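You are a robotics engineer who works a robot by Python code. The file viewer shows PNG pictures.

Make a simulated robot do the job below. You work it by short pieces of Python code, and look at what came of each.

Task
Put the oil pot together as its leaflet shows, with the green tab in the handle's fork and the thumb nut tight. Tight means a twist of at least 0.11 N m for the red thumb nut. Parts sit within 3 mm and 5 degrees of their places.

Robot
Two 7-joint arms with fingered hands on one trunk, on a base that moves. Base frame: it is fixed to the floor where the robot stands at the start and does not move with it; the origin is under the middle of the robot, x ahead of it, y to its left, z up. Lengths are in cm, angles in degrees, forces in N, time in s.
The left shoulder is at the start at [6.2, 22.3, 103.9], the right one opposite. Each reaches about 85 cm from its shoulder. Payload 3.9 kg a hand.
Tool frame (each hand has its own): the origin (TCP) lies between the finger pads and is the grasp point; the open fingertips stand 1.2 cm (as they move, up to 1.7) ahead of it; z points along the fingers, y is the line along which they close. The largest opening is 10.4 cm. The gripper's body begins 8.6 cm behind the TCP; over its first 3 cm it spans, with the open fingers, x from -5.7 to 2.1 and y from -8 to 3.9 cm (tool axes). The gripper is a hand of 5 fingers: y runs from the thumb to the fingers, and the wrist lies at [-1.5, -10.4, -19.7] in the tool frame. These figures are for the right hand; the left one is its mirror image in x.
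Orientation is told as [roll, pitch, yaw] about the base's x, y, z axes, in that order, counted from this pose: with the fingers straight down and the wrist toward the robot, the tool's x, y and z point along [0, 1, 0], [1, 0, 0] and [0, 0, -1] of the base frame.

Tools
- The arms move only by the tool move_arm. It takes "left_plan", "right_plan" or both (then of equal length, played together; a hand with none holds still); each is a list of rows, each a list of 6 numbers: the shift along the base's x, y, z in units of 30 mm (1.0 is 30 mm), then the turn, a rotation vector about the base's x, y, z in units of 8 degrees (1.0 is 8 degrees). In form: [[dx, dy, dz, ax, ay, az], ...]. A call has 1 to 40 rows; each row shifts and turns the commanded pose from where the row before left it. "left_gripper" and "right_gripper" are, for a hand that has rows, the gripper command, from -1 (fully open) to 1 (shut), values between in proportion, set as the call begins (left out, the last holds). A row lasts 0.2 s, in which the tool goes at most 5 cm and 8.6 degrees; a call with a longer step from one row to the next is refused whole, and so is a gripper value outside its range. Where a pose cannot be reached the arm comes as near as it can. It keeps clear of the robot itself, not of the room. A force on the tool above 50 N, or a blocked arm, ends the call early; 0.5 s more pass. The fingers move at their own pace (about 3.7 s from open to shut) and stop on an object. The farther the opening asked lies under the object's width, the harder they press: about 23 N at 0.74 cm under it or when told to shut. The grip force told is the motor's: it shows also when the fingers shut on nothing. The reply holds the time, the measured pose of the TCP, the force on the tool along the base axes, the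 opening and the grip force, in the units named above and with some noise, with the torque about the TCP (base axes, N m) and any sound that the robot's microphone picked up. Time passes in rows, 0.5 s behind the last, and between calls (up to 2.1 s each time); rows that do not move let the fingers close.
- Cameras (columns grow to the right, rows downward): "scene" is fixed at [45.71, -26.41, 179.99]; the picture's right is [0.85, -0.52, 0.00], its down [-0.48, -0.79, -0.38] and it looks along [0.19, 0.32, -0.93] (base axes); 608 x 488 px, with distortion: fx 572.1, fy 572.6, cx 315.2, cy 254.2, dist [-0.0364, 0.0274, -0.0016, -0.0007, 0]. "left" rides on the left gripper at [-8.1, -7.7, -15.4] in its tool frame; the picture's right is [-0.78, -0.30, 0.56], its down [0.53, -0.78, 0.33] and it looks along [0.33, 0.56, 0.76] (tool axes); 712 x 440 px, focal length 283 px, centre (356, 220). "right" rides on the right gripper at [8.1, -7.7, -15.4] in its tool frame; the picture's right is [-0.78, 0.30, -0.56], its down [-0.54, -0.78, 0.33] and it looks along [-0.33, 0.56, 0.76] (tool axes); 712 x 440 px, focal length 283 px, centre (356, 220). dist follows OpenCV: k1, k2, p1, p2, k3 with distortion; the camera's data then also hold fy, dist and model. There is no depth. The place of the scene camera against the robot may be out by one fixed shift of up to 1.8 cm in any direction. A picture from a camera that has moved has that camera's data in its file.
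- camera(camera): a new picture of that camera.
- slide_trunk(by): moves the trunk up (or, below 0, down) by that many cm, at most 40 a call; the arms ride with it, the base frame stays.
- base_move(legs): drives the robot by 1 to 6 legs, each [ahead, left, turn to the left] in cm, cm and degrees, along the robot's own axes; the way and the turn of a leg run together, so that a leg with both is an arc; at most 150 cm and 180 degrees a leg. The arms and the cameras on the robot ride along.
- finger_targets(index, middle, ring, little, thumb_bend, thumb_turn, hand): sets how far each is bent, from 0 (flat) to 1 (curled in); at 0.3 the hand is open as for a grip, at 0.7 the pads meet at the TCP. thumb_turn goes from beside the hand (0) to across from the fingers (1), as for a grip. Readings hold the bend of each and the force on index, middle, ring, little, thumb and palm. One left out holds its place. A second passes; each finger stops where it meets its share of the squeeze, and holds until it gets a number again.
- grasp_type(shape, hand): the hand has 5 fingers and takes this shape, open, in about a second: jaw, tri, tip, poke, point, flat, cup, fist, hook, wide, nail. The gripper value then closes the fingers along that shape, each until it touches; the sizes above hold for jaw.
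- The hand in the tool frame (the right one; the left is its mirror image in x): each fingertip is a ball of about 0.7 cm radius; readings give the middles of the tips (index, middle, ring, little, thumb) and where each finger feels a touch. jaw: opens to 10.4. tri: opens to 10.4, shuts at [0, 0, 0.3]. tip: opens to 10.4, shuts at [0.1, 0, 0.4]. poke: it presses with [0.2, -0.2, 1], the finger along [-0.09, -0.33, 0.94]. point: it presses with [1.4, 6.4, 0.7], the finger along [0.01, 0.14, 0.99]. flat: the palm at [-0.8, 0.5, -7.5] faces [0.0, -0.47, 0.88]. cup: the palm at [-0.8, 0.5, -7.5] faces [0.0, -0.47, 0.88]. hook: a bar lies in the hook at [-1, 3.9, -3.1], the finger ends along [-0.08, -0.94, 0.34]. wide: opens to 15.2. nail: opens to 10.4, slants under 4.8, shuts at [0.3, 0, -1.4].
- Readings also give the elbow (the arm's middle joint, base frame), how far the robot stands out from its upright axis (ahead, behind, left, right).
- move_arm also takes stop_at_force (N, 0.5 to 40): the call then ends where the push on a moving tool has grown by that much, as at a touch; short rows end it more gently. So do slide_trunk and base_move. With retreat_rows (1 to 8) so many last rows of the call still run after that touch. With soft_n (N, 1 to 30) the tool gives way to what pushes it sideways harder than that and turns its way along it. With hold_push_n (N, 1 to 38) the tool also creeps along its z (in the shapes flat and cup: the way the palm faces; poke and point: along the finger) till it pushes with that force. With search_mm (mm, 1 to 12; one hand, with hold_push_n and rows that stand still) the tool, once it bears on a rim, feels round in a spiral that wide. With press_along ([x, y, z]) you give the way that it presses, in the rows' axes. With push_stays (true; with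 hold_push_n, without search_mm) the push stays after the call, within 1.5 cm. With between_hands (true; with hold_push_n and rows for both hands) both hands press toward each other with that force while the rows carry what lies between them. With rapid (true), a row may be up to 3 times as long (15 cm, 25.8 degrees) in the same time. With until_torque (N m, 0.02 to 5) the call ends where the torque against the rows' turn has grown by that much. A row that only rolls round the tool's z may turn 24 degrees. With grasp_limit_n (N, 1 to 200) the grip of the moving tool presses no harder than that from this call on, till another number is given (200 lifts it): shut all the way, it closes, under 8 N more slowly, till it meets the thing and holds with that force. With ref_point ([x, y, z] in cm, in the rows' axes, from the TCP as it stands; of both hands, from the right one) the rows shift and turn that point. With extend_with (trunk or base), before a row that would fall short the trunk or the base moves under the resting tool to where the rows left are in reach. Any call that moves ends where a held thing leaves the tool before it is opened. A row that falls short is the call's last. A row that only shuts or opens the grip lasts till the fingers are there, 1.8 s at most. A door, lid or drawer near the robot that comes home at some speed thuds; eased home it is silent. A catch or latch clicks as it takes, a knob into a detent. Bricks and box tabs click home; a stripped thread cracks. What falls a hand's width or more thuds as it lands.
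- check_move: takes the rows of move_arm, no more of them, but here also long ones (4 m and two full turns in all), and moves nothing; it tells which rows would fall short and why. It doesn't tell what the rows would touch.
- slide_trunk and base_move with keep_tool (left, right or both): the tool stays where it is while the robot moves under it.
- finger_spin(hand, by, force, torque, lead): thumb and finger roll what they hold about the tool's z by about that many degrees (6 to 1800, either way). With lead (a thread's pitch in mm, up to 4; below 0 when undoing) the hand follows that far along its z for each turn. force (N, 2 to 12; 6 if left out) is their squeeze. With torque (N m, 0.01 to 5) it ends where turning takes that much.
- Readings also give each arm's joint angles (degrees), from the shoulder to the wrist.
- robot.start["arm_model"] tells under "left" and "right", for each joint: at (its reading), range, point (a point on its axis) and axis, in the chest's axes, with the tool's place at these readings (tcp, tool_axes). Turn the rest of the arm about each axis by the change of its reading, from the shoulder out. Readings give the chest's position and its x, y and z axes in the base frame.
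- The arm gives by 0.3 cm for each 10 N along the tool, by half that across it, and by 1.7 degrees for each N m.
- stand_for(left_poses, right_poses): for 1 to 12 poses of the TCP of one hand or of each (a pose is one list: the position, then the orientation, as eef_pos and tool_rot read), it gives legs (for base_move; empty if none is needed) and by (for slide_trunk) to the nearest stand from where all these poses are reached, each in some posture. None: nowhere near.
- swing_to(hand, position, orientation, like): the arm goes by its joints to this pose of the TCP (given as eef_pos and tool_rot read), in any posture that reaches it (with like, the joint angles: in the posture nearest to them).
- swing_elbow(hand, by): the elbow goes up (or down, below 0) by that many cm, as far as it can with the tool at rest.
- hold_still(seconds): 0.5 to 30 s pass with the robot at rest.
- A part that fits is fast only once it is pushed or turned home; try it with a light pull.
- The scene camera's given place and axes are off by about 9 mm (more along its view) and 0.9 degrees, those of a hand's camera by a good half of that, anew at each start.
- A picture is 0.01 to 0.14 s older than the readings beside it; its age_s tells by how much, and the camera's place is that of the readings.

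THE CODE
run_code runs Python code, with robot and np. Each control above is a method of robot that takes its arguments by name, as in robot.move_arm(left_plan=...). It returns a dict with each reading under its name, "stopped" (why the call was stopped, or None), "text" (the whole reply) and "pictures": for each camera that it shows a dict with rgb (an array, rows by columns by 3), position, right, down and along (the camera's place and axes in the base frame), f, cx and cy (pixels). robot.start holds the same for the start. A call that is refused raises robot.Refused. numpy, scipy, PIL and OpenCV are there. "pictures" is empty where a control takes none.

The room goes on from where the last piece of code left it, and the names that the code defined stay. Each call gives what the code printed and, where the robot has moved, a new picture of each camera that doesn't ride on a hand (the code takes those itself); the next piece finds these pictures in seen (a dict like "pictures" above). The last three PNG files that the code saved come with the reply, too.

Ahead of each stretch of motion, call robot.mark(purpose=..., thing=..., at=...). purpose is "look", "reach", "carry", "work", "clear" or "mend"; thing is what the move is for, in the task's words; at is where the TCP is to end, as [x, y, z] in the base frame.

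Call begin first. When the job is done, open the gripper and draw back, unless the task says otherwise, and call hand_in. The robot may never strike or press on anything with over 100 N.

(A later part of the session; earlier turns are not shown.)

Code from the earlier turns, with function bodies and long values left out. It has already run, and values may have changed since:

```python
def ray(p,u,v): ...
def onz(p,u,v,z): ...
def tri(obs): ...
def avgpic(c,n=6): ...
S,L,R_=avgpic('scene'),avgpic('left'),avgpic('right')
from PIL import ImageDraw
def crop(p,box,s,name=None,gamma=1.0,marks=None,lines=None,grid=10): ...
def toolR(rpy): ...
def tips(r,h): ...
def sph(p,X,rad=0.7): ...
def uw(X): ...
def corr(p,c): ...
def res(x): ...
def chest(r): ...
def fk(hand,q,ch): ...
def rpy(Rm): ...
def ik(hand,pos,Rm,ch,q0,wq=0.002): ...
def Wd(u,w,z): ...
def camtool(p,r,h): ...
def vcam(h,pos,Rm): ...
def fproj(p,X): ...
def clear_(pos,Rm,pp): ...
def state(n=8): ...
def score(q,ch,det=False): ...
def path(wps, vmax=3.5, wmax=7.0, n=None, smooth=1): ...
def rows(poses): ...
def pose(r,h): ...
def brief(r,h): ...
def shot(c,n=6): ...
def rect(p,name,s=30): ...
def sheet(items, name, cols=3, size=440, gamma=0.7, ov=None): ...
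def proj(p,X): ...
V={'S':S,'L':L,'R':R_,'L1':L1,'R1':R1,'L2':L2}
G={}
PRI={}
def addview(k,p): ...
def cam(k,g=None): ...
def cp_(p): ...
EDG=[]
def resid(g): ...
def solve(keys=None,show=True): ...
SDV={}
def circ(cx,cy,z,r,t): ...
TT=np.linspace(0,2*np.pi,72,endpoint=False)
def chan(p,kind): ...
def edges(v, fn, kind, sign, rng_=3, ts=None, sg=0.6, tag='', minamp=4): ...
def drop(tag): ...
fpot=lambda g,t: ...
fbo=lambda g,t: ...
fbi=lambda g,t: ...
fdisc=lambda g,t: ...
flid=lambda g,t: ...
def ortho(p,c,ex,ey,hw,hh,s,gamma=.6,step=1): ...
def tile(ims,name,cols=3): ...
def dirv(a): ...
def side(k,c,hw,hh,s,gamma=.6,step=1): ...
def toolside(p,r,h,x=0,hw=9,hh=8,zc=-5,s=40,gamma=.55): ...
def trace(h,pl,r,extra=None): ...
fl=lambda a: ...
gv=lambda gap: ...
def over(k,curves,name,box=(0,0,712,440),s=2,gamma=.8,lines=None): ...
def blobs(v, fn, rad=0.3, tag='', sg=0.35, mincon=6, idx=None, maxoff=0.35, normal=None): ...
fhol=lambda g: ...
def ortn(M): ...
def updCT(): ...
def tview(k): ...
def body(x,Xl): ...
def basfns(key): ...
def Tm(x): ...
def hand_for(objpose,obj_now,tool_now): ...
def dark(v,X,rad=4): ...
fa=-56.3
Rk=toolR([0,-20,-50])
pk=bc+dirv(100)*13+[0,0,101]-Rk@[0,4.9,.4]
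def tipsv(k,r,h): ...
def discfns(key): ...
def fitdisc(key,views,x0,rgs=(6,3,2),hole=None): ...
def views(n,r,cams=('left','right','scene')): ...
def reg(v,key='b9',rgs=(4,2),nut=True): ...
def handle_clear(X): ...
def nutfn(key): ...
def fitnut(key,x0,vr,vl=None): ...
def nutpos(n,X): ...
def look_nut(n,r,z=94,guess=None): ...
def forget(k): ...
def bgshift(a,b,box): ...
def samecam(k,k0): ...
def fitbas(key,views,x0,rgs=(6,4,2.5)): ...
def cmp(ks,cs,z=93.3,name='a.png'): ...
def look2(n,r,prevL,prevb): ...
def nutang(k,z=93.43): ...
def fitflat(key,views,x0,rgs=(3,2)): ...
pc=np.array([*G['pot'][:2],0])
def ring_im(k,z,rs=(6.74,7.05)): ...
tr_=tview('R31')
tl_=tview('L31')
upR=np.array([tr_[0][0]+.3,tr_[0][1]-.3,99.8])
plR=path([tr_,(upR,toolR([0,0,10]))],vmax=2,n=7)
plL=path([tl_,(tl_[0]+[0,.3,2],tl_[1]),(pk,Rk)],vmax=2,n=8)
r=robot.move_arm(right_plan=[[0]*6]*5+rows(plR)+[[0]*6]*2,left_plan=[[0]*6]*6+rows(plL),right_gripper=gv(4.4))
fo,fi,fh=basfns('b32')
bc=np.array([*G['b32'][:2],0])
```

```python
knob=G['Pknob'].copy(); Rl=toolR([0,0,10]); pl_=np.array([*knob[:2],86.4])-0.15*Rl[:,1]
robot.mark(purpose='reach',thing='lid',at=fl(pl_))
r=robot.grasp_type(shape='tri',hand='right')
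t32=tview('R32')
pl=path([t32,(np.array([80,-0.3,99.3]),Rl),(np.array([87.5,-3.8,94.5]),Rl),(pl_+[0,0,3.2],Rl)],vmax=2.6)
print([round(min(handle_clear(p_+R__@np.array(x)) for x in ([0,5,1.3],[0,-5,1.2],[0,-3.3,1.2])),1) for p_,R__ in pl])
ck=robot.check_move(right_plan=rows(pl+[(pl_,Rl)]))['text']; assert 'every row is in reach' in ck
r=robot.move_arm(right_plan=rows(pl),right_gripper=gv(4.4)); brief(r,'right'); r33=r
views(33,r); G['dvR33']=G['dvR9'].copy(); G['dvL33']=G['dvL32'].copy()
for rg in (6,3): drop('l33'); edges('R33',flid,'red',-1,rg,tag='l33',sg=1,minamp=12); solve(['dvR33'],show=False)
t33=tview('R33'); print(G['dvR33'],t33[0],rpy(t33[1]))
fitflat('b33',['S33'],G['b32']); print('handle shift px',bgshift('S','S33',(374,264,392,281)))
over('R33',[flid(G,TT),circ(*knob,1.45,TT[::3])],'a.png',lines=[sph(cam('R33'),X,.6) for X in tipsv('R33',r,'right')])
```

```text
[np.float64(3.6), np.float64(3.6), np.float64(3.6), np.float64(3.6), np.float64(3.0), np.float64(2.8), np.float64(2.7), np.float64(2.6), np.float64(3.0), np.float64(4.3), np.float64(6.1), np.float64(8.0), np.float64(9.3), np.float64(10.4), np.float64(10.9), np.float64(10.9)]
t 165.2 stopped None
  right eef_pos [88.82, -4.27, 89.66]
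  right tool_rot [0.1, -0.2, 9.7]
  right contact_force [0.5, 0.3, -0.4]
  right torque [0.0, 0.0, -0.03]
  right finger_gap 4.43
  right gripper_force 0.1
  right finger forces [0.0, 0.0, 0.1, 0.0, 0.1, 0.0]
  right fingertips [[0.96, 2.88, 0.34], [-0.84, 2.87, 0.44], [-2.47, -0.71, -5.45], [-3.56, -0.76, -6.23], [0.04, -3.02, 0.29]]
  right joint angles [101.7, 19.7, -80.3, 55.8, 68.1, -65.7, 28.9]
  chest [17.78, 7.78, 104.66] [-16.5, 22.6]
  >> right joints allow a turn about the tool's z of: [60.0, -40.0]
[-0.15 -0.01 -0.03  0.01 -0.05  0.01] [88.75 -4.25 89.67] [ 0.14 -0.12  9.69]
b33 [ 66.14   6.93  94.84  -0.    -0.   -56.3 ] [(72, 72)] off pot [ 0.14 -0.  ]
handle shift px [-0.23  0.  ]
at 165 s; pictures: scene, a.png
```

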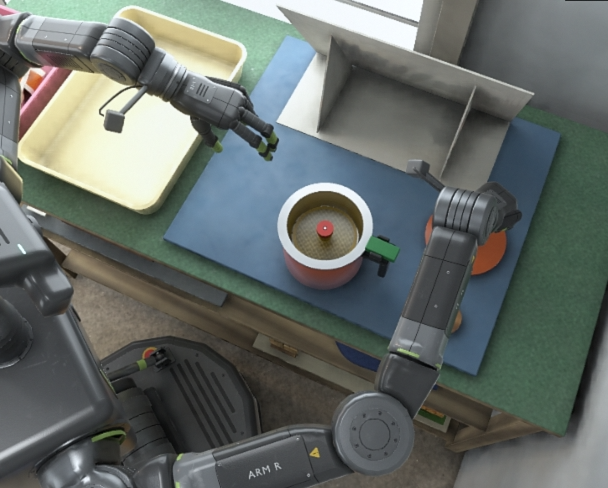

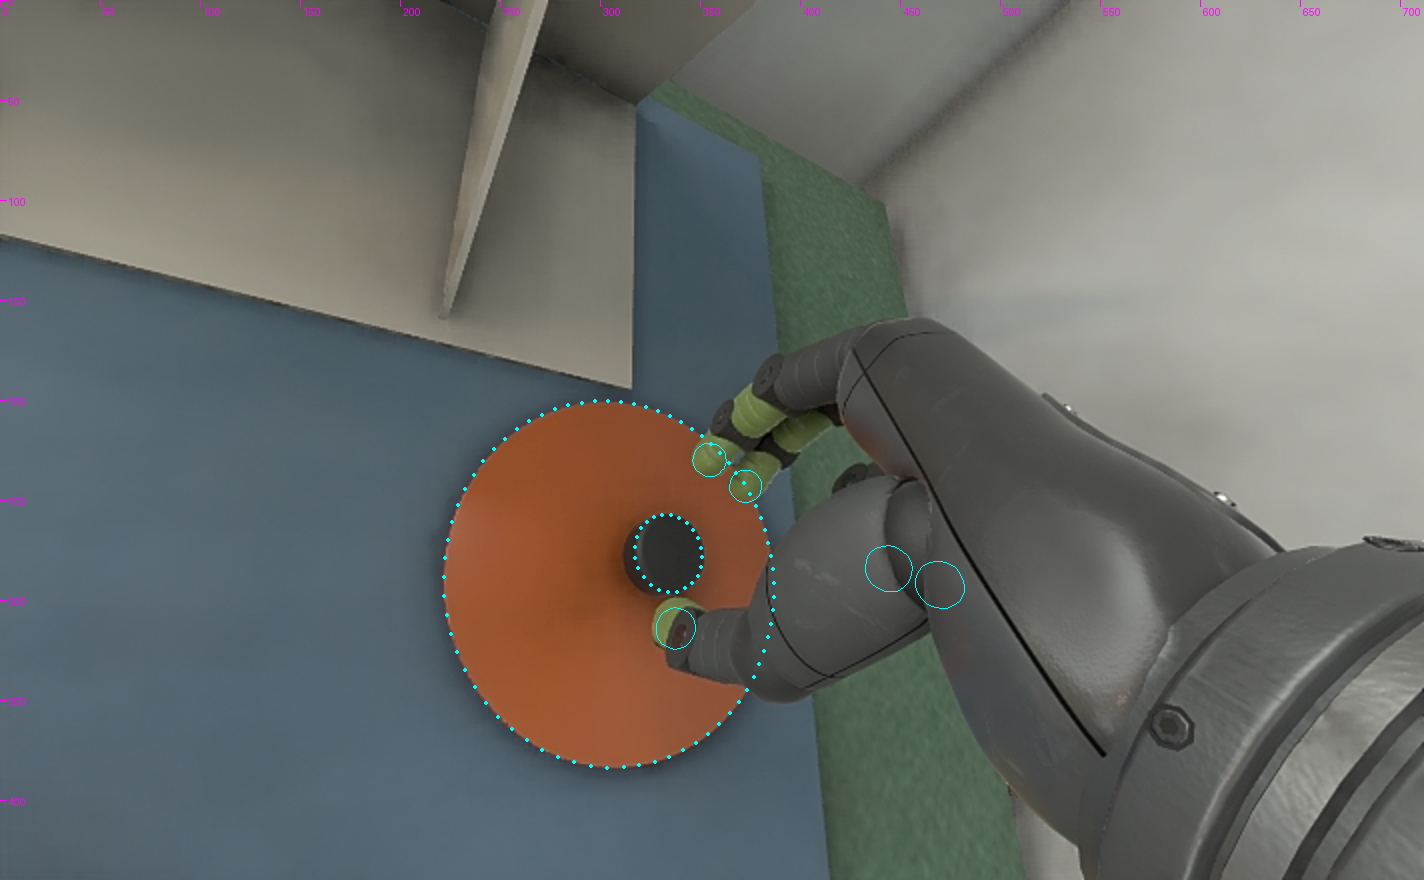

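```python
pl_=np.array([*knob[:2],86.45])-0.15*Rl[:,1]
r=robot.move_arm(right_plan=rows(path([t33,(pl_,Rl)],vmax=1.1))); brief(r,'right')
assert r['stopped'] is None and max(r['right_finger forces'])<1.5
r=robot.move_arm(right_plan=[[0]*6]*5,right_gripper=1,grasp_limit_n=14); brief(r,'right'); r34=r
assert min(np.array(r['right_finger forces'])[[0,1,4]])>2
bc=np.array([*G['b33'][:2],0])
robot.mark(purpose='carry',thing='lid',at=[65.9,6.9,97.6])
r=robot.move_arm(right_plan=rows(path([(pl_,Rl),(pl_+[-.3,-.1,5],Rl)],vmax=1.4))); brief(r,'right'); r35=r
views(35,r); G['dvR35']=G['dvR33'].copy(); G['dvL35']=G['dvL32'].copy(); t35=tview('R35')
def lidfns(key): return (lambda g,t:body(g[key],circ(0,0,0,g['lid'][1],t)), lambda g,t:body(g[key],circ(0,0,g['Pknob'][2]-g['lid'][0],1.45,t)))
def fitlid(key,views,x0,rgs=(6,3,2),flat=False):
    G[key]=np.array(x0,float); fr,fk_=lidfns(key); PRI[key]=(np.array([*x0[:5],0.]),np.array([5,5,5,.01 if flat else 20,.01 if flat else 20,.01]))
    for rg in rgs:
        drop(key); n=[]
        for v in views:
            az=np.arctan2(*(G[key][:2]-cam(v)['position'][:2])[::-1])
            n.append((edges(v,fr,'red',-1,rg,tag=key,minamp=12),edges(v,fk_,'red',1,min(rg,4),tag=key,minamp=12,ts=az+np.linspace(-1.3,1.3,14))))
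        solve([key],show=False)
    print(key,G[key],'+-',SDV[key],n); return [fr(G,TT),fk_(G,TT[::3])]
fitlid('l33',['R33'],[*knob[:2],G['lid'][0],0,0,0],rgs=(3,2))
cv=fitlid('l35',['R35'],[*(np.array([*knob[:2],G['lid'][0]])+t35[0]-pl_),0,0,0])
over('R35',cv,'a.png',box=(200,150,480,420),s=4)
```

```text
t 166.8 stopped None
  right eef_pos [88.87, -4.37, 86.6]
  right tool_rot [0.0, -0.1, 10.1]
  right contact_force [-0.3, -0.8, 0.4]
  right torque [0.01, 0.02, 0.0]
  right finger_gap 4.43
  right gripper_force 0.0
  right finger forces [0.0, 0.0, 0.1, 0.0, 0.0, 0.1]
  right fingertips [[0.96, 2.88, 0.34], [-0.84, 2.87, 0.44], [-2.47, -0.71, -5.45], [-3.56, -0.76, -6.23], [0.04, -3.02, 0.29]]
  right joint angles [98.7, 19.8, -80.5, 55.8, 66.6, -63.1, 28.8]
  chest [17.79, 7.78, 104.66] [-16.5, 22.6]
  >> right joints allow a turn about the tool's z of: [60.0, -40.0]
t 168.9 stopped None
  right eef_pos [88.88, -4.33, 86.64]
  right tool_rot [0.1, -0.1, 10.2]
  right contact_force [0.8, 0.6, -1.1]
  right torque [0.03, -0.02, 0.01]
  right finger_gap 2.17
  right gripper_force 14.1
  right finger forces [6.9, 5.8, 0.0, 0.1, 12.5, 0.1]
  right fingertips [[0.85, 1.59, 0.48], [-1.0, 1.63, 0.41], [-2.4, -0.69, -6.31], [-3.54, -0.64, -6.9], [0.0, -2.2, 0.26]]
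  right joint angles [98.7, 19.8, -80.5, 55.8, 66.6, -63.1, 28.8]
  chest [17.79, 7.78, 104.66] [-16.5, 22.6]
  >> left_mean force: [-0.07, -0.04, 0.11]
  >> right_mean force: [-0.15, 0.17, 0.03]
  >> right_touch: [[0.51, 1.28, 0.39], [-0.75, 1.17, 0.48], -, -, [0.01, -1.68, 0.32]]
  >> right joints allow a turn about the tool's z of: [60.0, -40.0]
t 170.8 stopped None
  right eef_pos [88.59, -4.34, 91.59]
  right tool_rot [0.0, -0.1, 10.1]
  right contact_force [-0.7, -0.3, -1.7]
  right torque [0.0, -0.01, -0.02]
  right finger_gap 2.12
  right gripper_force 13.9
  right finger forces [6.4, 6.3, 0.0, 0.1, 12.9, 0.1]
  right fingertips [[0.85, 1.59, 0.48], [-1.0, 1.63, 0.41], [-2.47, -0.55, -6.44], [-3.81, -0.55, -7.01], [0.0, -2.2, 0.26]]
  right joint angles [102.7, 19.8, -78.2, 56.0, 68.0, -68.0, 27.6]
  chest [17.74, 7.68, 104.56] [-16.5, 22.6]
  >> right_touch: [[0.66, 1.21, 0.52], [-0.77, 1.16, 0.41], -, -, [-0.08, -1.62, 0.36]]
  >> right joints allow a turn about the tool's z of: [60.0, -40.0]
l33 [88.95 -4.25 83.96  0.16  0.38 -0.  ] +- [0.01 0.01 0.03 0.28 0.25 0.01] [(57, 14)]
l35 [88.58 -4.45 88.86 -1.24 -0.08 -0.  ] +- [0.01 0.01 0.02 0.29 0.27 0.01] [(54, 6)]
at 171 s; pictures: scene, a.png
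```

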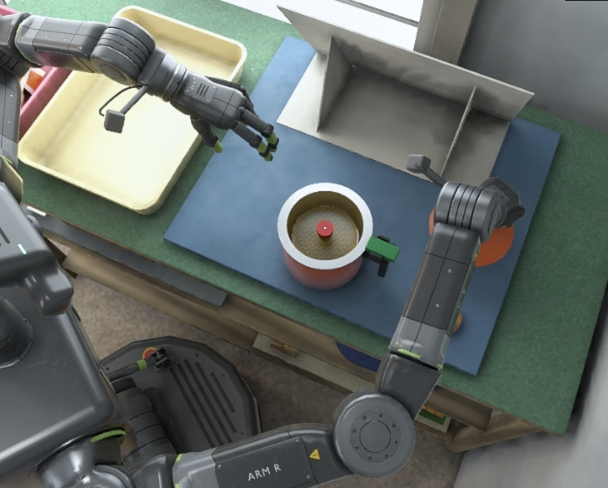

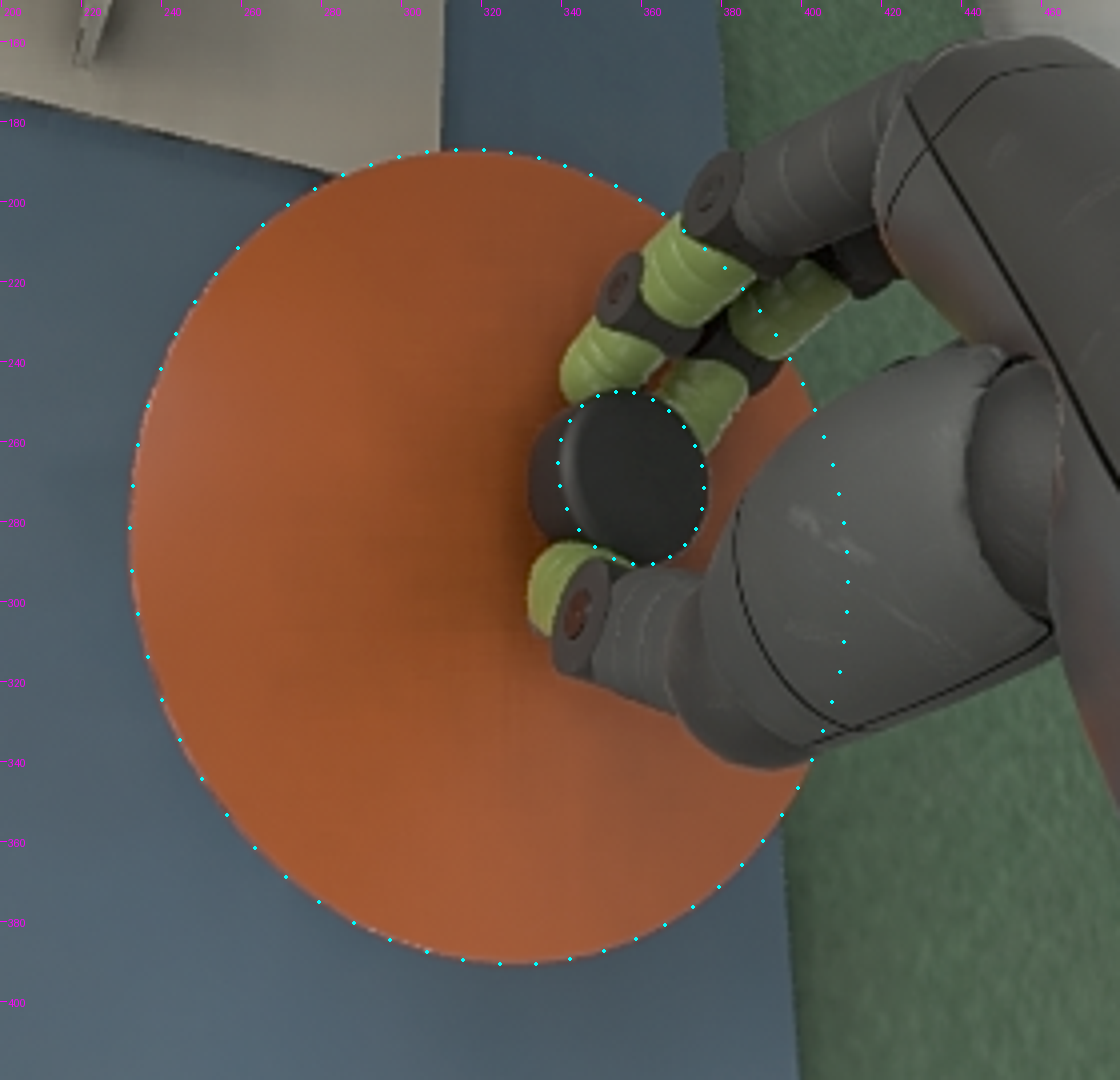

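```python
ob=Tm(G['l35']); tgt=np.array([66.09,6.93])
opl=path([ob,Tm([86.3,-3.4,96.2,-.5,0,2]),Tm([79,0.3,99.2,0,0,5]),Tm([68,5.9,98.6,0,0,9.5]),Tm([*tgt,96.7,0,0,10])],vmax=2.4,wmax=6)
pl=[hand_for(o,ob,t35) for o in opl]
print([round(min(handle_clear(X) for X in circ(*(o[0]-[0,0,.8]),7.3,TT)),1) for o in opl])
ck=robot.check_move(right_plan=rows(pl))['text']; assert 'every row is in reach' in ck
r=robot.move_arm(right_plan=rows(pl)); brief(r,'right'); r36=r
views(36,r); G['dvR36']=G['dvR32'].copy(); samecam('L36','L32'); print(bgshift('L32','L36',(415,235,530,275)),bgshift('L32','L36',(190,90,270,160)))
def reg2(v,key,rgs=(4,2),span=1.25):
    fo,fi,fh=basfns(key); az=np.arctan2(*(cam(v)['position'][:2]-G[key][:2])[::-1])
    for rg in rgs:
        drop('reg'+v); n=edges(v,fo,'lum',-1,rg,tag='reg'+v,minamp=8,ts=az+np.linspace(-span,span,50)); solve(['dv'+v],show=False)
    print(v,G['dv'+v],n)
PRI['dvR36']=(G['dvR32'].copy(),PRI['dvR36'][1]); reg2('R36','b33',span=1.5)
cv=fitlid('l36',['R36'],[*tgt,96.7,0,0,0]); cv=fitlid('l36',['R36','L36','S36'],G['l36'],rgs=(3,2)); t36=tview('R36')
fo,fi,fh=basfns('b33')
over('R36',cv+[fo(G,TT)],'a.png',box=(180,150,480,430),s=4); over('L36',cv+[fo(G,TT)],'b.png',box=(320,60,520,240),s=5)
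```

```text
[np.float64(8.1), np.float64(8.1), np.float64(7.9), np.float64(6.8), np.float64(5.7), np.float64(4.8), np.float64(3.5), np.float64(2.5), np.float64(2.6), np.float64(2.8), np.float64(2.8), np.float64(2.7), np.float64(2.6), np.float64(2.5), np.float64(2.3), np.float64(1.8), np.float64(0.8), np.float64(0.3)]
t 174.7 stopped None
  right eef_pos [66.03, 7.07, 99.43]
  right tool_rot [1.4, -0.3, 20.0]
  right contact_force [0.3, 0.1, -2.6]
  right torque [0.03, 0.02, 0.01]
  right finger_gap 2.12
  right gripper_force 14.1
  right finger forces [6.4, 6.3, 0.1, 0.0, 12.8, 0.1]
  right fingertips [[0.85, 1.59, 0.48], [-1.0, 1.63, 0.41], [-2.47, -0.55, -6.44], [-3.81, -0.55, -7.01], [0.0, -2.2, 0.26]]
  right joint angles [111.6, 25.8, -75.3, 105.3, 73.1, -86.4, 60.0]
  chest [17.6, 7.63, 104.68] [-16.5, 22.6]
  >> right_touch: [[0.68, 1.17, 0.45], [-0.82, 1.18, 0.39], -, -, [-0.11, -1.57, 0.28]]
  >> right joints allow a turn about the tool's z of: [130.0, -140.0]
[-0.18  0.04] [-0.4   0.24]
R36 [-0.07  0.08  0.01 -0.05 -0.01 -0.01] 26
l36 [66.13  6.99 96.72  0.05  0.19 -0.  ] +- [0.01 0.01 0.02 0.25 0.27 0.01] [(54, 9)]
l36 [66.17  7.02 96.66 -1.37 -0.84  0.  ] +- [0.01 0.01 0.01 0.13 0.15 0.01] [(54, 8), (59, 0), (21, 0)]
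at 175 s; pictures: scene, a.png, b.png
```

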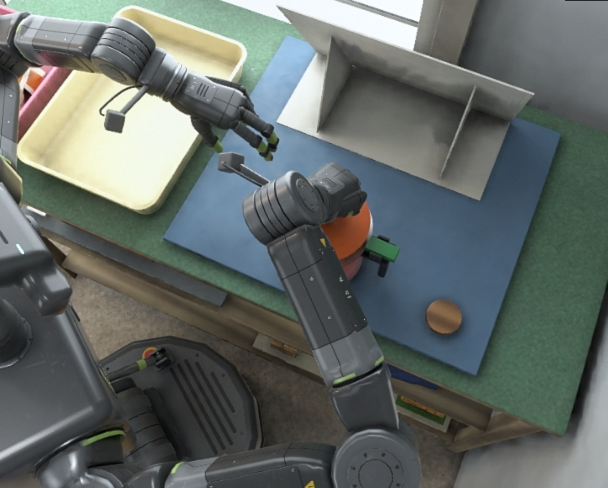

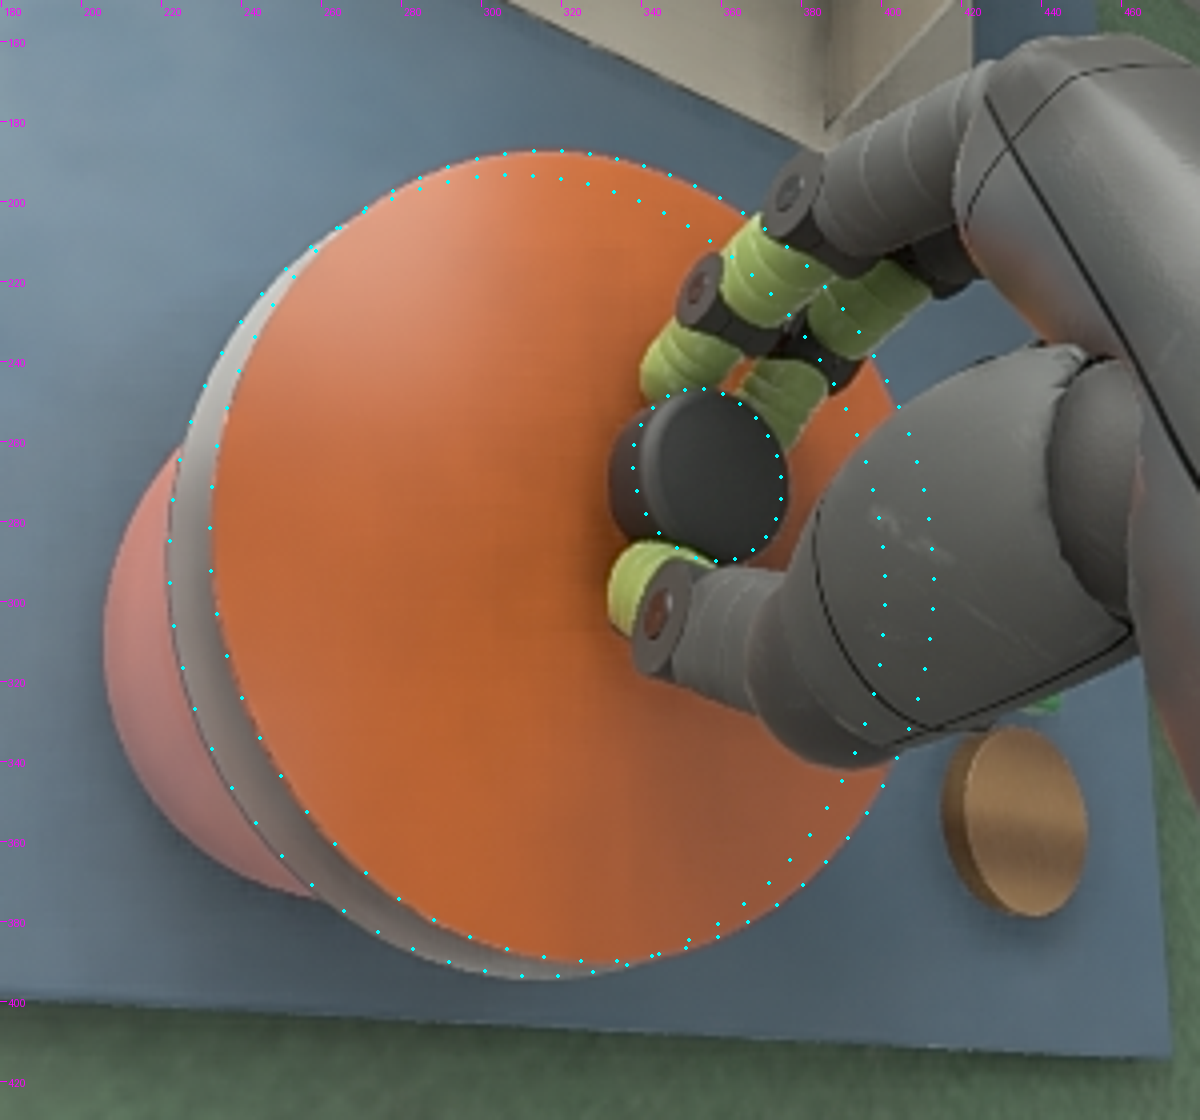

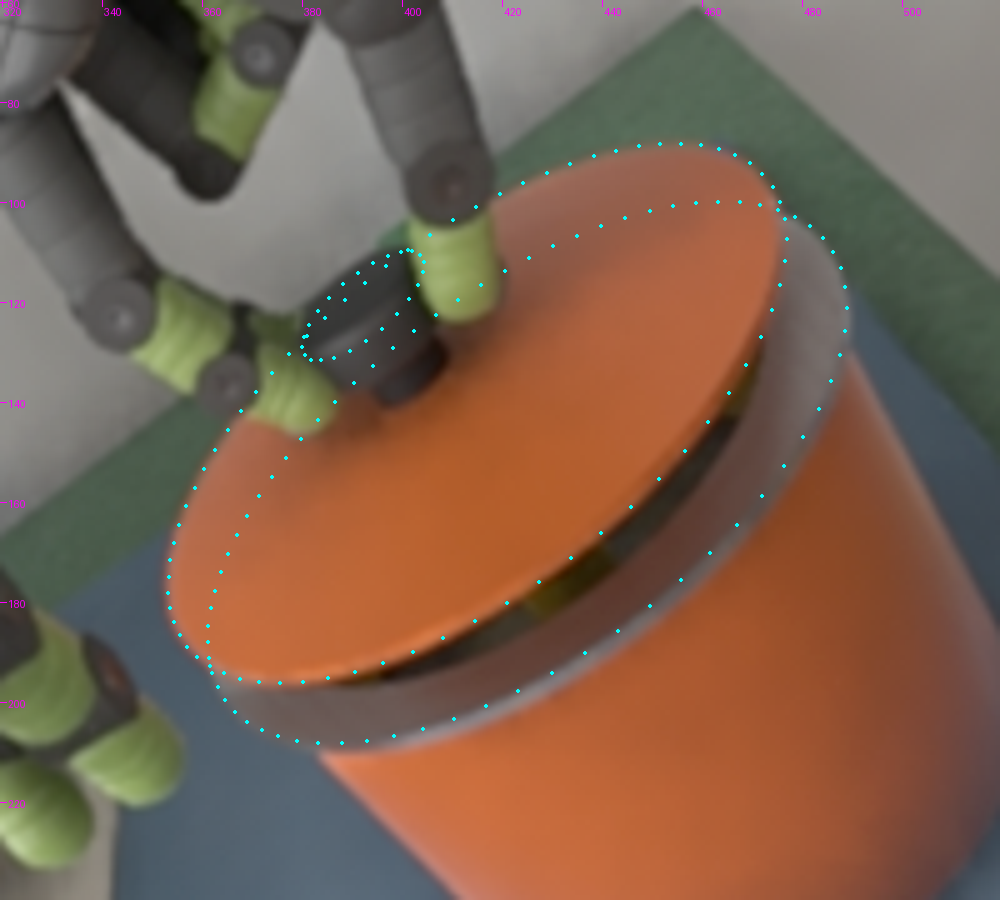

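```python
r=robot.move_arm(right_plan=[[-.03/3,-.035/3,-.2/3,0,0,0],[-.03/3,-.035/3,-.3/3,0,0,0],[0,0,-.3/3,0,0,0],[0,0,-.25/3,0,0,0],[0,0,-.2/3,0,0,0]]+[[0,0,-.12/3,0,0,0]]*8,stop_at_force=3.5); brief(r,'right'); r37=r
views(37,r); G['dvR37']=G['dvR36'].copy(); PRI['dvR37']=(G['dvR36'].copy(),PRI['dvR37'][1]); samecam('L37','L32'); reg2('R37','b33',span=1.9,rgs=(3,2))
cv=fitlid('l37',['R37'],[*tgt,96.72+r['right_eef_pos'][2]-r36['right_eef_pos'][2],0,0,0],rgs=(4,2.5,2)); t37=tview('R37')
over('R37',cv+[fo(G,TT)],'a.png',box=(180,150,480,430),s=4); over('L37',cv+[fo(G,TT)],'b.png',box=(320,60,520,240),s=5)
```

```text
t 177.2 stopped stopped in row 10 (right hand): the force on the tool changed by as much as was asked; the commanded pose now lies on the row's line, as far along as the tool got
  right eef_pos [65.99, 7.02, 97.95]
  right tool_rot [1.2, -0.1, 20.2]
  right contact_force [0.2, -0.2, -2.1]
  right torque [0.0, 0.03, 0.01]
  right finger_gap 2.05
  right gripper_force 14.1
  right finger forces [7.7, 6.4, 0.0, 0.1, 13.1, 0.0]
  right fingertips [[0.85, 1.59, 0.48], [-0.92, 1.55, 0.34], [-2.53, -0.43, -6.53], [-3.81, -0.55, -7.01], [0.0, -2.2, 0.26]]
  right joint angles [110.1, 26.3, -76.0, 106.6, 71.5, -85.7, 60.8]
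  chest [17.61, 7.62, 104.67] [-16.6, 22.6]
  >> right_touch: [[0.58, 1.24, 0.36], [-0.68, 1.15, 0.45], -, -, [0.04, -1.63, 0.29]]
  >> right joints allow a turn about the tool's z of: [130.0, -140.0]
  >> stopped in row 10 (right hand): the force on the tool changed by as much as was asked; the commanded pose now lies on the row's line, as far along as the tool got
R37 [-0.06  0.06  0.03 -0.02  0.01 -0.01] 41
l37 [66.13  6.99 95.16  0.49  0.55 -0.  ] +- [0.01 0.01 0.02 0.26 0.27 0.01] [(54, 8)]
at 177 s; pictures: scene, a.png, b.png
```

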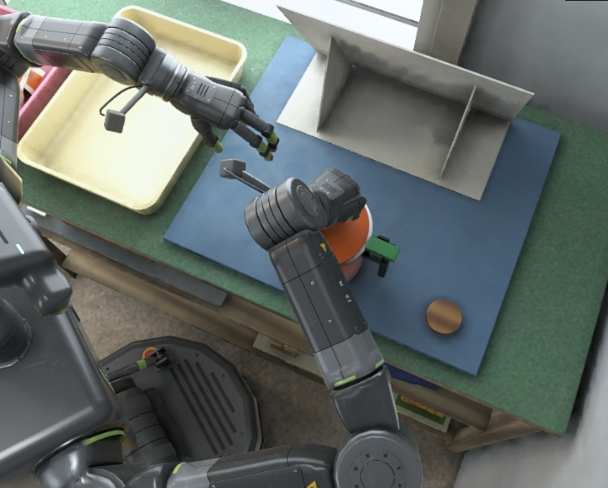

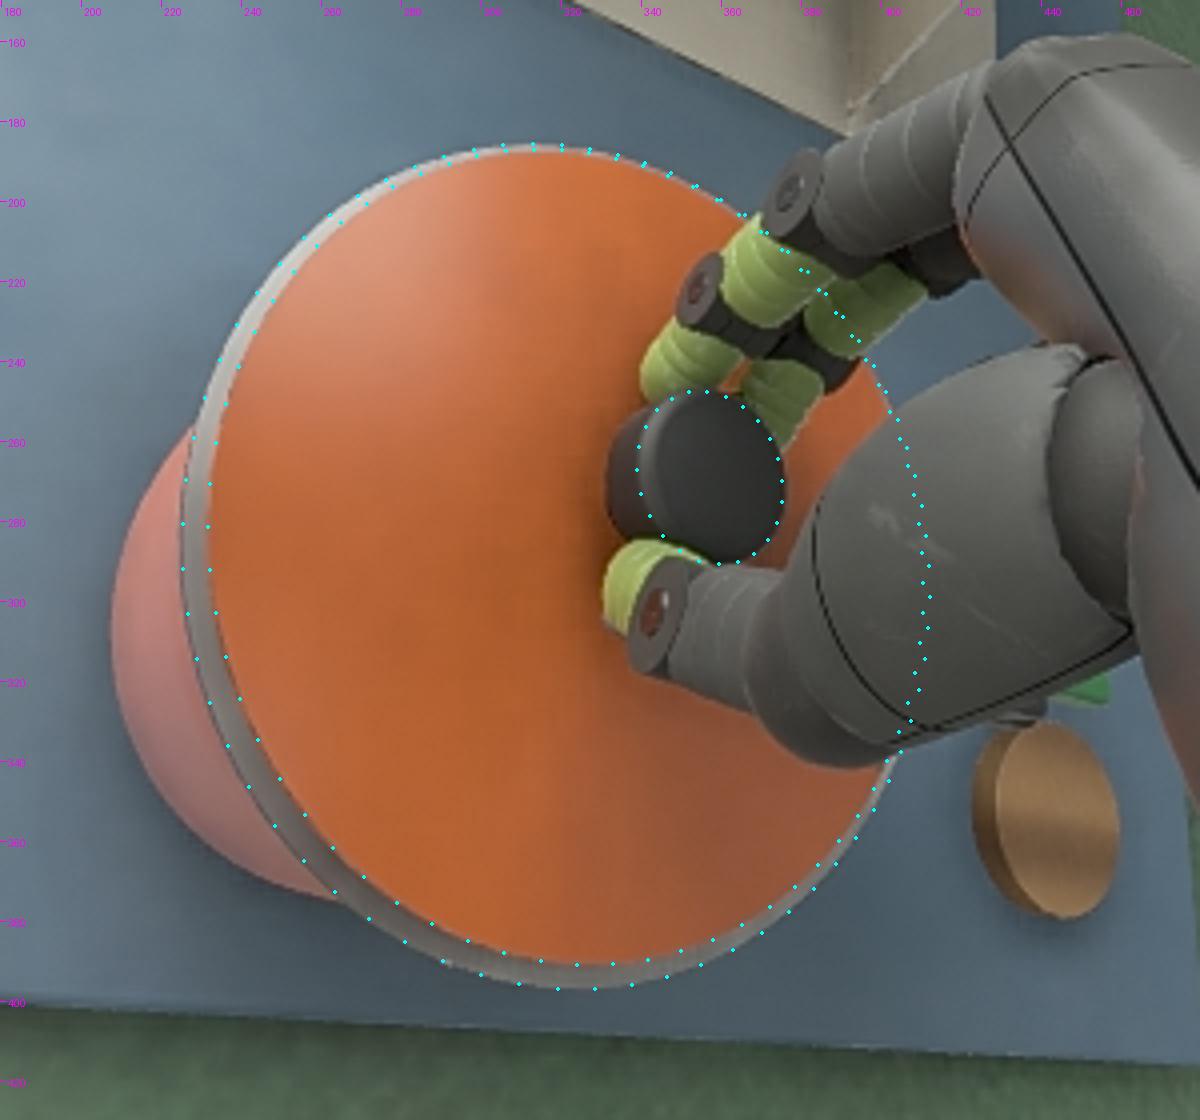

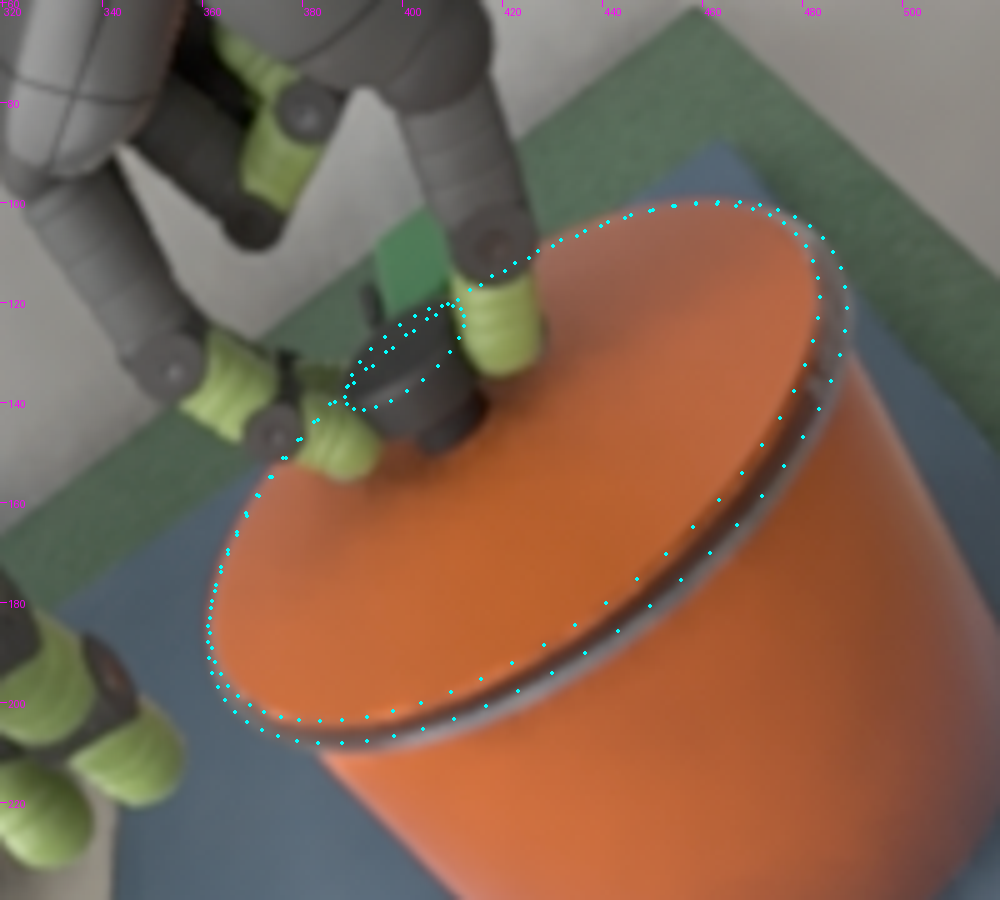

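```python
r=robot.move_arm(right_plan=[[-.02/3,-.02/3,-.07/3,0,0,0],[-.02/3,-.02/3,-.07/3,0,0,0],[0]*6,[0]*6,[0]*6]); brief(r,'right')
end=np.array([56,-13,110.])
robot.mark(purpose='clear',thing='lid',at=fl(end))
p0=t37[0]+[-.04,-.04,-.14]
pl=path([(p0,t37[1]),(p0+[0,0,4.5],t37[1]),(np.array([62,-1.5,108]),toolR([0,0,15])),(end,toolR([0,0,10]))],vmax=2.6)
ck=robot.check_move(right_plan=rows(pl))['text']; assert 'every row is in reach' in ck
r=robot.move_arm(right_plan=[[0]*6]*5+rows(pl),right_gripper=-1); brief(r,'right'); r38=r
views(38,r); samecam('L38','L32'); G['dvR38']=G['dvR37'].copy()
cv=fitlid('l38',['R38','S38'],[*tgt,95.05,0,0,0],rgs=(4,2.5,2))
print('handle shift px',bgshift('S','S38',(374,264,392,281)),'tab shift',bgshift('S33','S38',(378,234,402,264)))
pc=np.array([*G['pot'][:2],0])
tile([ortho(V[k],pc+[0,0,95]+2*dirv(fa),dirv(fa),dirv(fa+90),11.5,9,30,.8) for k in ('S38','R38')],'a.png',2)
crop(V['R38'],(0,40,356,300),4,'b.png',.8,grid=0); crop(V['L38'],(330,70,540,280),5,'c.png',.8,grid=0)
```

```text
t 178.2 stopped None
  right eef_pos [65.91, 6.84, 97.83]
  right tool_rot [1.3, -0.3, 20.2]
  right contact_force [0.2, 0.1, -1.4]
  right torque [0.01, 0.01, 0.0]
  right finger_gap 2.03
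  right gripper_force 14.2
  right finger forces [7.8, 6.8, 0.0, 0.0, 12.9, 0.0]
  right fingertips [[0.85, 1.59, 0.48], [-0.92, 1.55, 0.34], [-2.53, -0.43, -6.53], [-3.81, -0.55, -7.01], [0.11, -2.09, 0.33]]
  right joint angles [109.9, 26.6, -76.0, 107.1, 71.3, -85.6, 60.9]
  chest [17.62, 7.63, 104.67] [-16.6, 22.6]
  >> left_mean force: [0.37, -0.1, -0.09]
  >> right_mean force: [0.68, 0.0, -1.53]
  >> right_touch: [[0.63, 1.2, 0.41], [-0.75, 1.12, 0.42], -, -, [-0.01, -1.61, 0.27]]
  >> right joints allow a turn about the tool's z of: [140.0, -150.0]
t 185.2 stopped None
  right eef_pos [55.93, -13.2, 109.93]
  right tool_rot [0.0, -0.2, 10.1]
  right contact_force [-0.2, 1.3, -0.1]
  right torque [0.0, 0.0, 0.0]
  right finger_gap 10.4
  right gripper_force 0.1
  right finger forces [0.1, 0.0, 0.1, 0.0, 0.0, 0.0]
  right fingertips [[0.89, 5.83, 0.34], [-0.92, 5.89, 0.37], [-2.55, -0.69, -5.58], [-3.76, -0.79, -6.22], [0.0, -6.02, 0.12]]
  right joint angles [123.4, 56.0, -61.0, 119.2, 94.6, -103.7, 54.5]
  chest [17.59, 7.58, 104.64] [-16.6, 22.6]
  >> right joints allow a turn about the tool's z of: [140.0, -150.0]
l38 [66.02  6.96 94.92 -0.84  0.29 -0.  ] +- [0.02 0.02 0.04 0.2  0.22 0.01] [(72, 14), (72, 14)]
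handle shift px [-0.23 -0.01] tab shift [-0.38 -0.07]
at 185 s; pictures: scene, a.png, b.png, c.png
```

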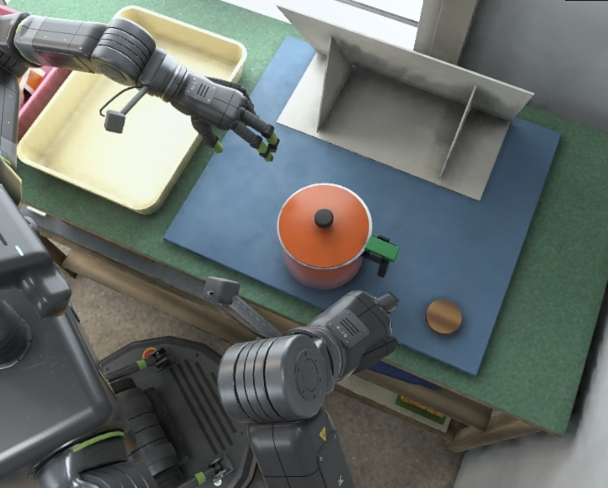

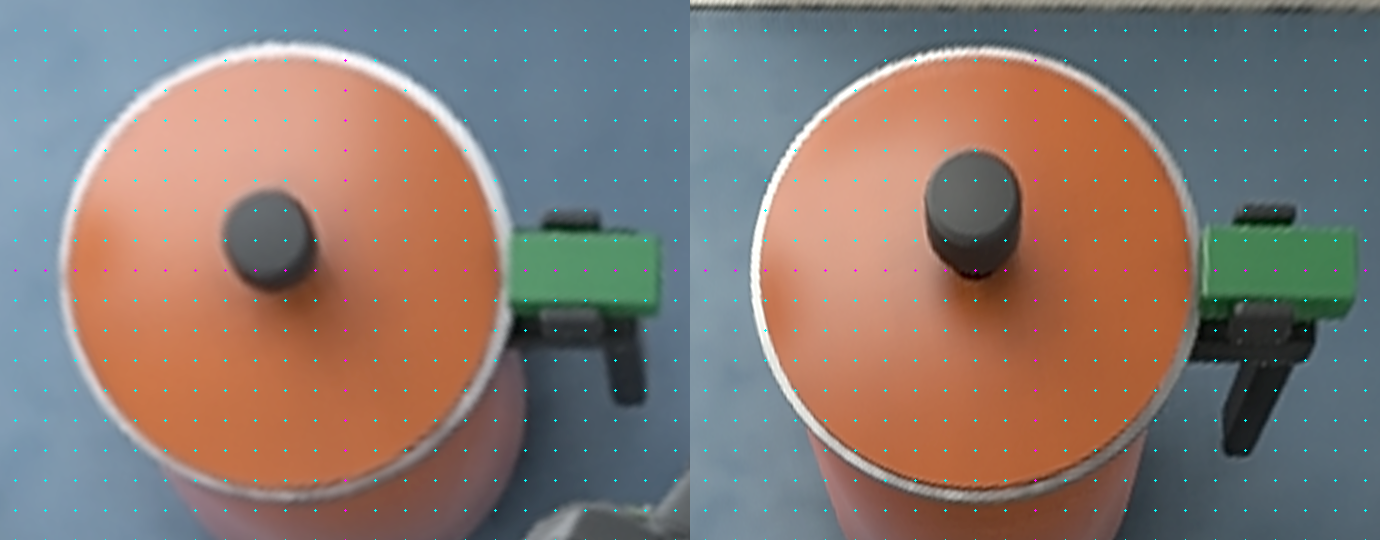

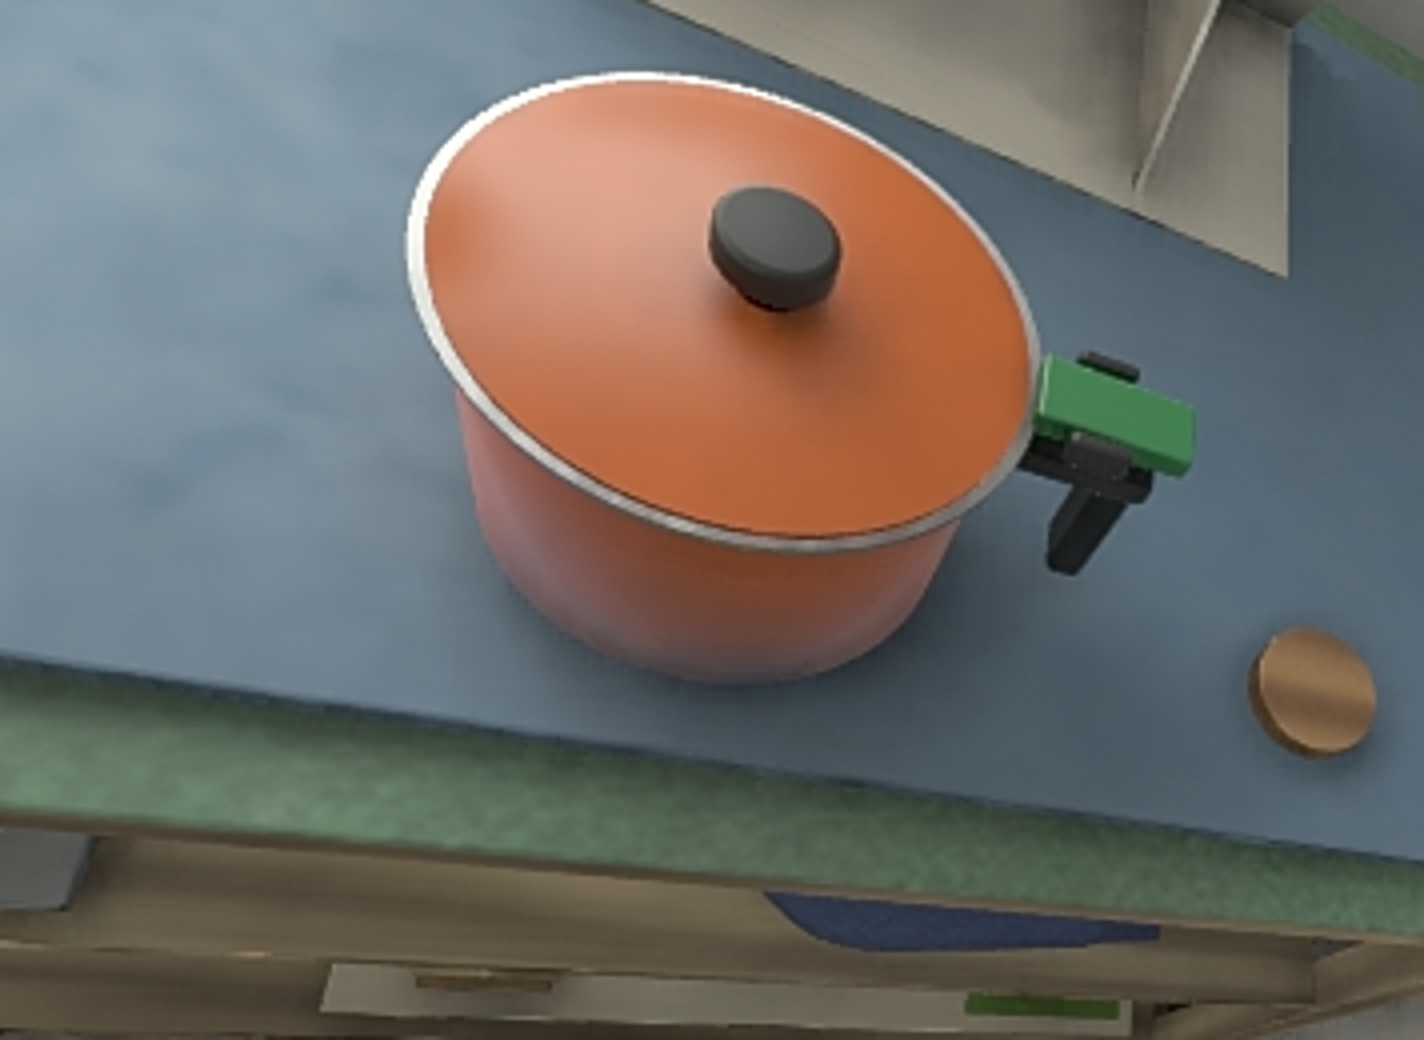

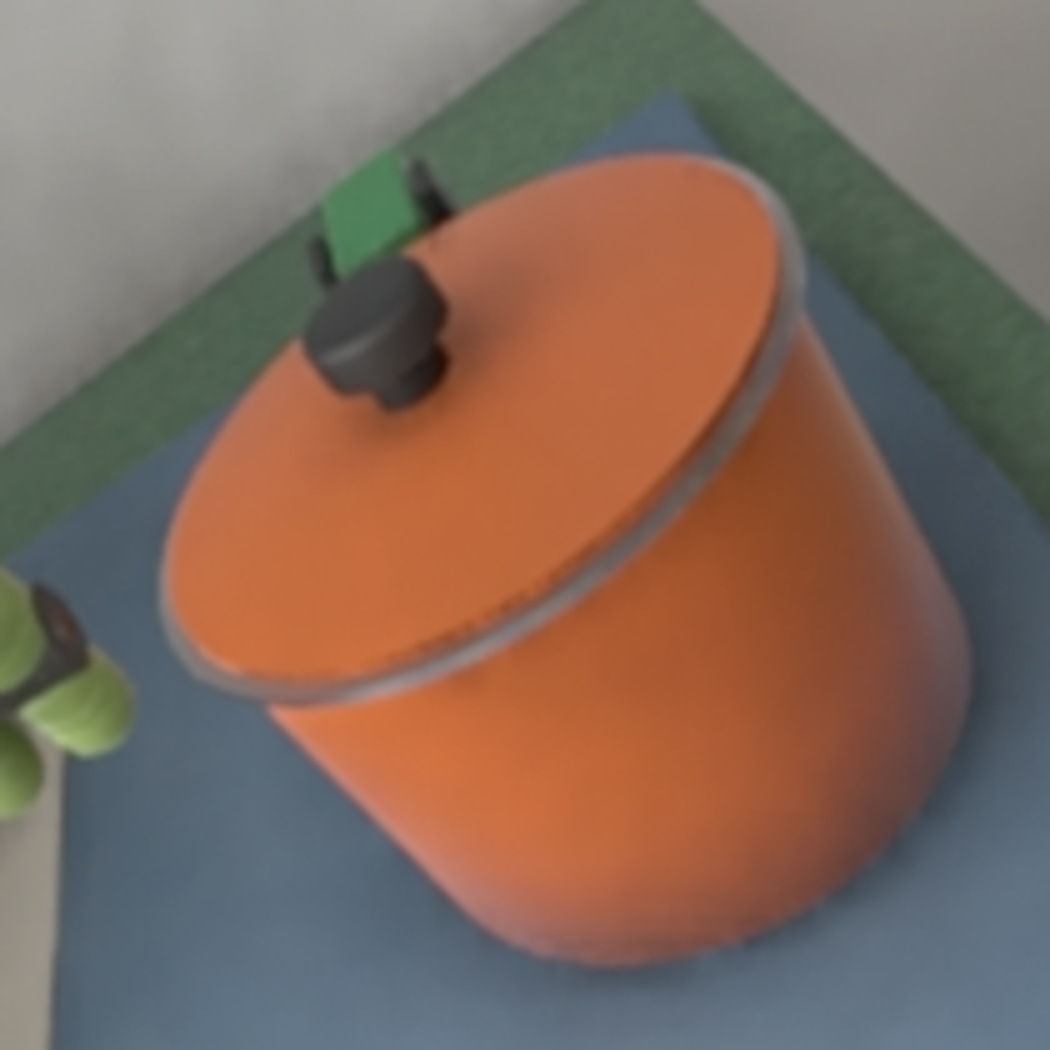

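```python
pL,RL=pose(r38,'left'); endL=pL+[-5,2,8]
robot.mark(purpose='clear',thing='oil pot',at=fl(endL))
pl=path([(pL,RL),(endL,toolR([0,-15,-30]))],vmax=2.4)
ck=robot.check_move(left_plan=rows(pl))['text']; assert 'every row is in reach' in ck
r=robot.move_arm(left_plan=rows(pl),left_gripper=-1); brief(r,'left')
Sf=shot('scene'); tile([crop(S,(0,0,608,400),1,None,1,grid=0),crop(Sf,(0,0,608,400),1,None,1,grid=0)],'a.png',2)
```

```text
t 187.2 stopped None
  left eef_pos [55.91, 25.22, 107.75]
  left tool_rot [0.0, -15.1, -29.8]
  left contact_force [-0.6, -0.6, 0.9]
  left torque [0.04, 0.0, 0.03]
  left finger_gap 10.3
  left gripper_force 0.0
  left finger forces [0.0, 0.0, 0.1, 0.0, 0.0, 0.0]
  left fingertips [[-0.96, 5.46, 0.42], [0.91, 5.92, 0.35], [2.51, -0.67, -5.5], [3.6, -0.81, -6.19], [-0.02, -6.0, 0.26]]
  left joint angles [116.5, 65.8, -59.9, 130.6, 92.1, -78.0, 40.7]
  chest [17.57, 7.58, 104.64] [-16.6, 22.6]
  >> left joints allow a turn about the tool's z of: [200.0, -150.0]
at 187 s; pictures: scene, a.png
```

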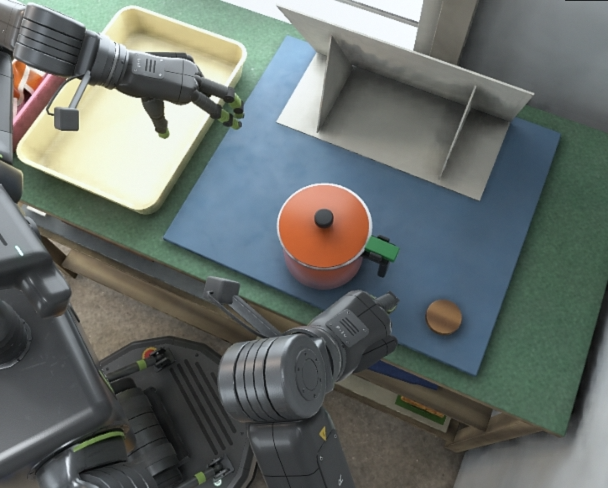

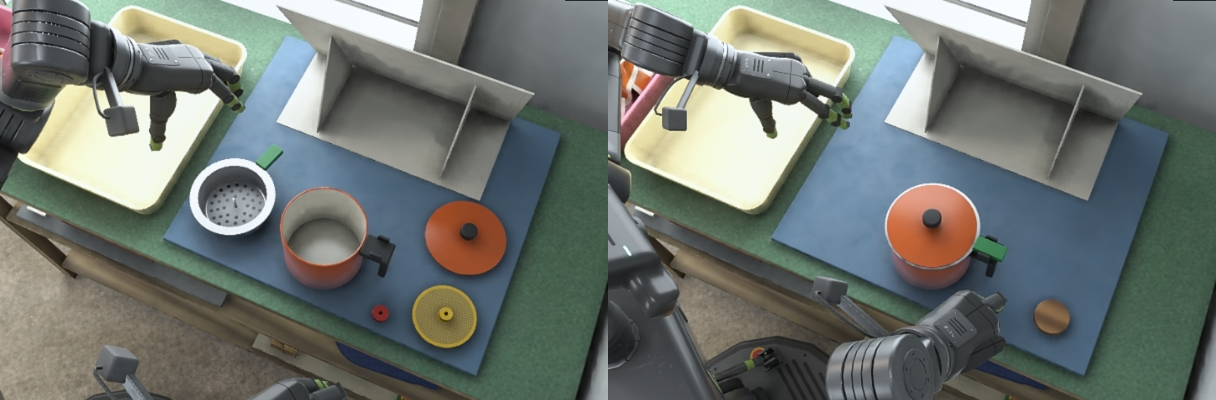

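Request:
hand_in()

```text
Handed in.
```

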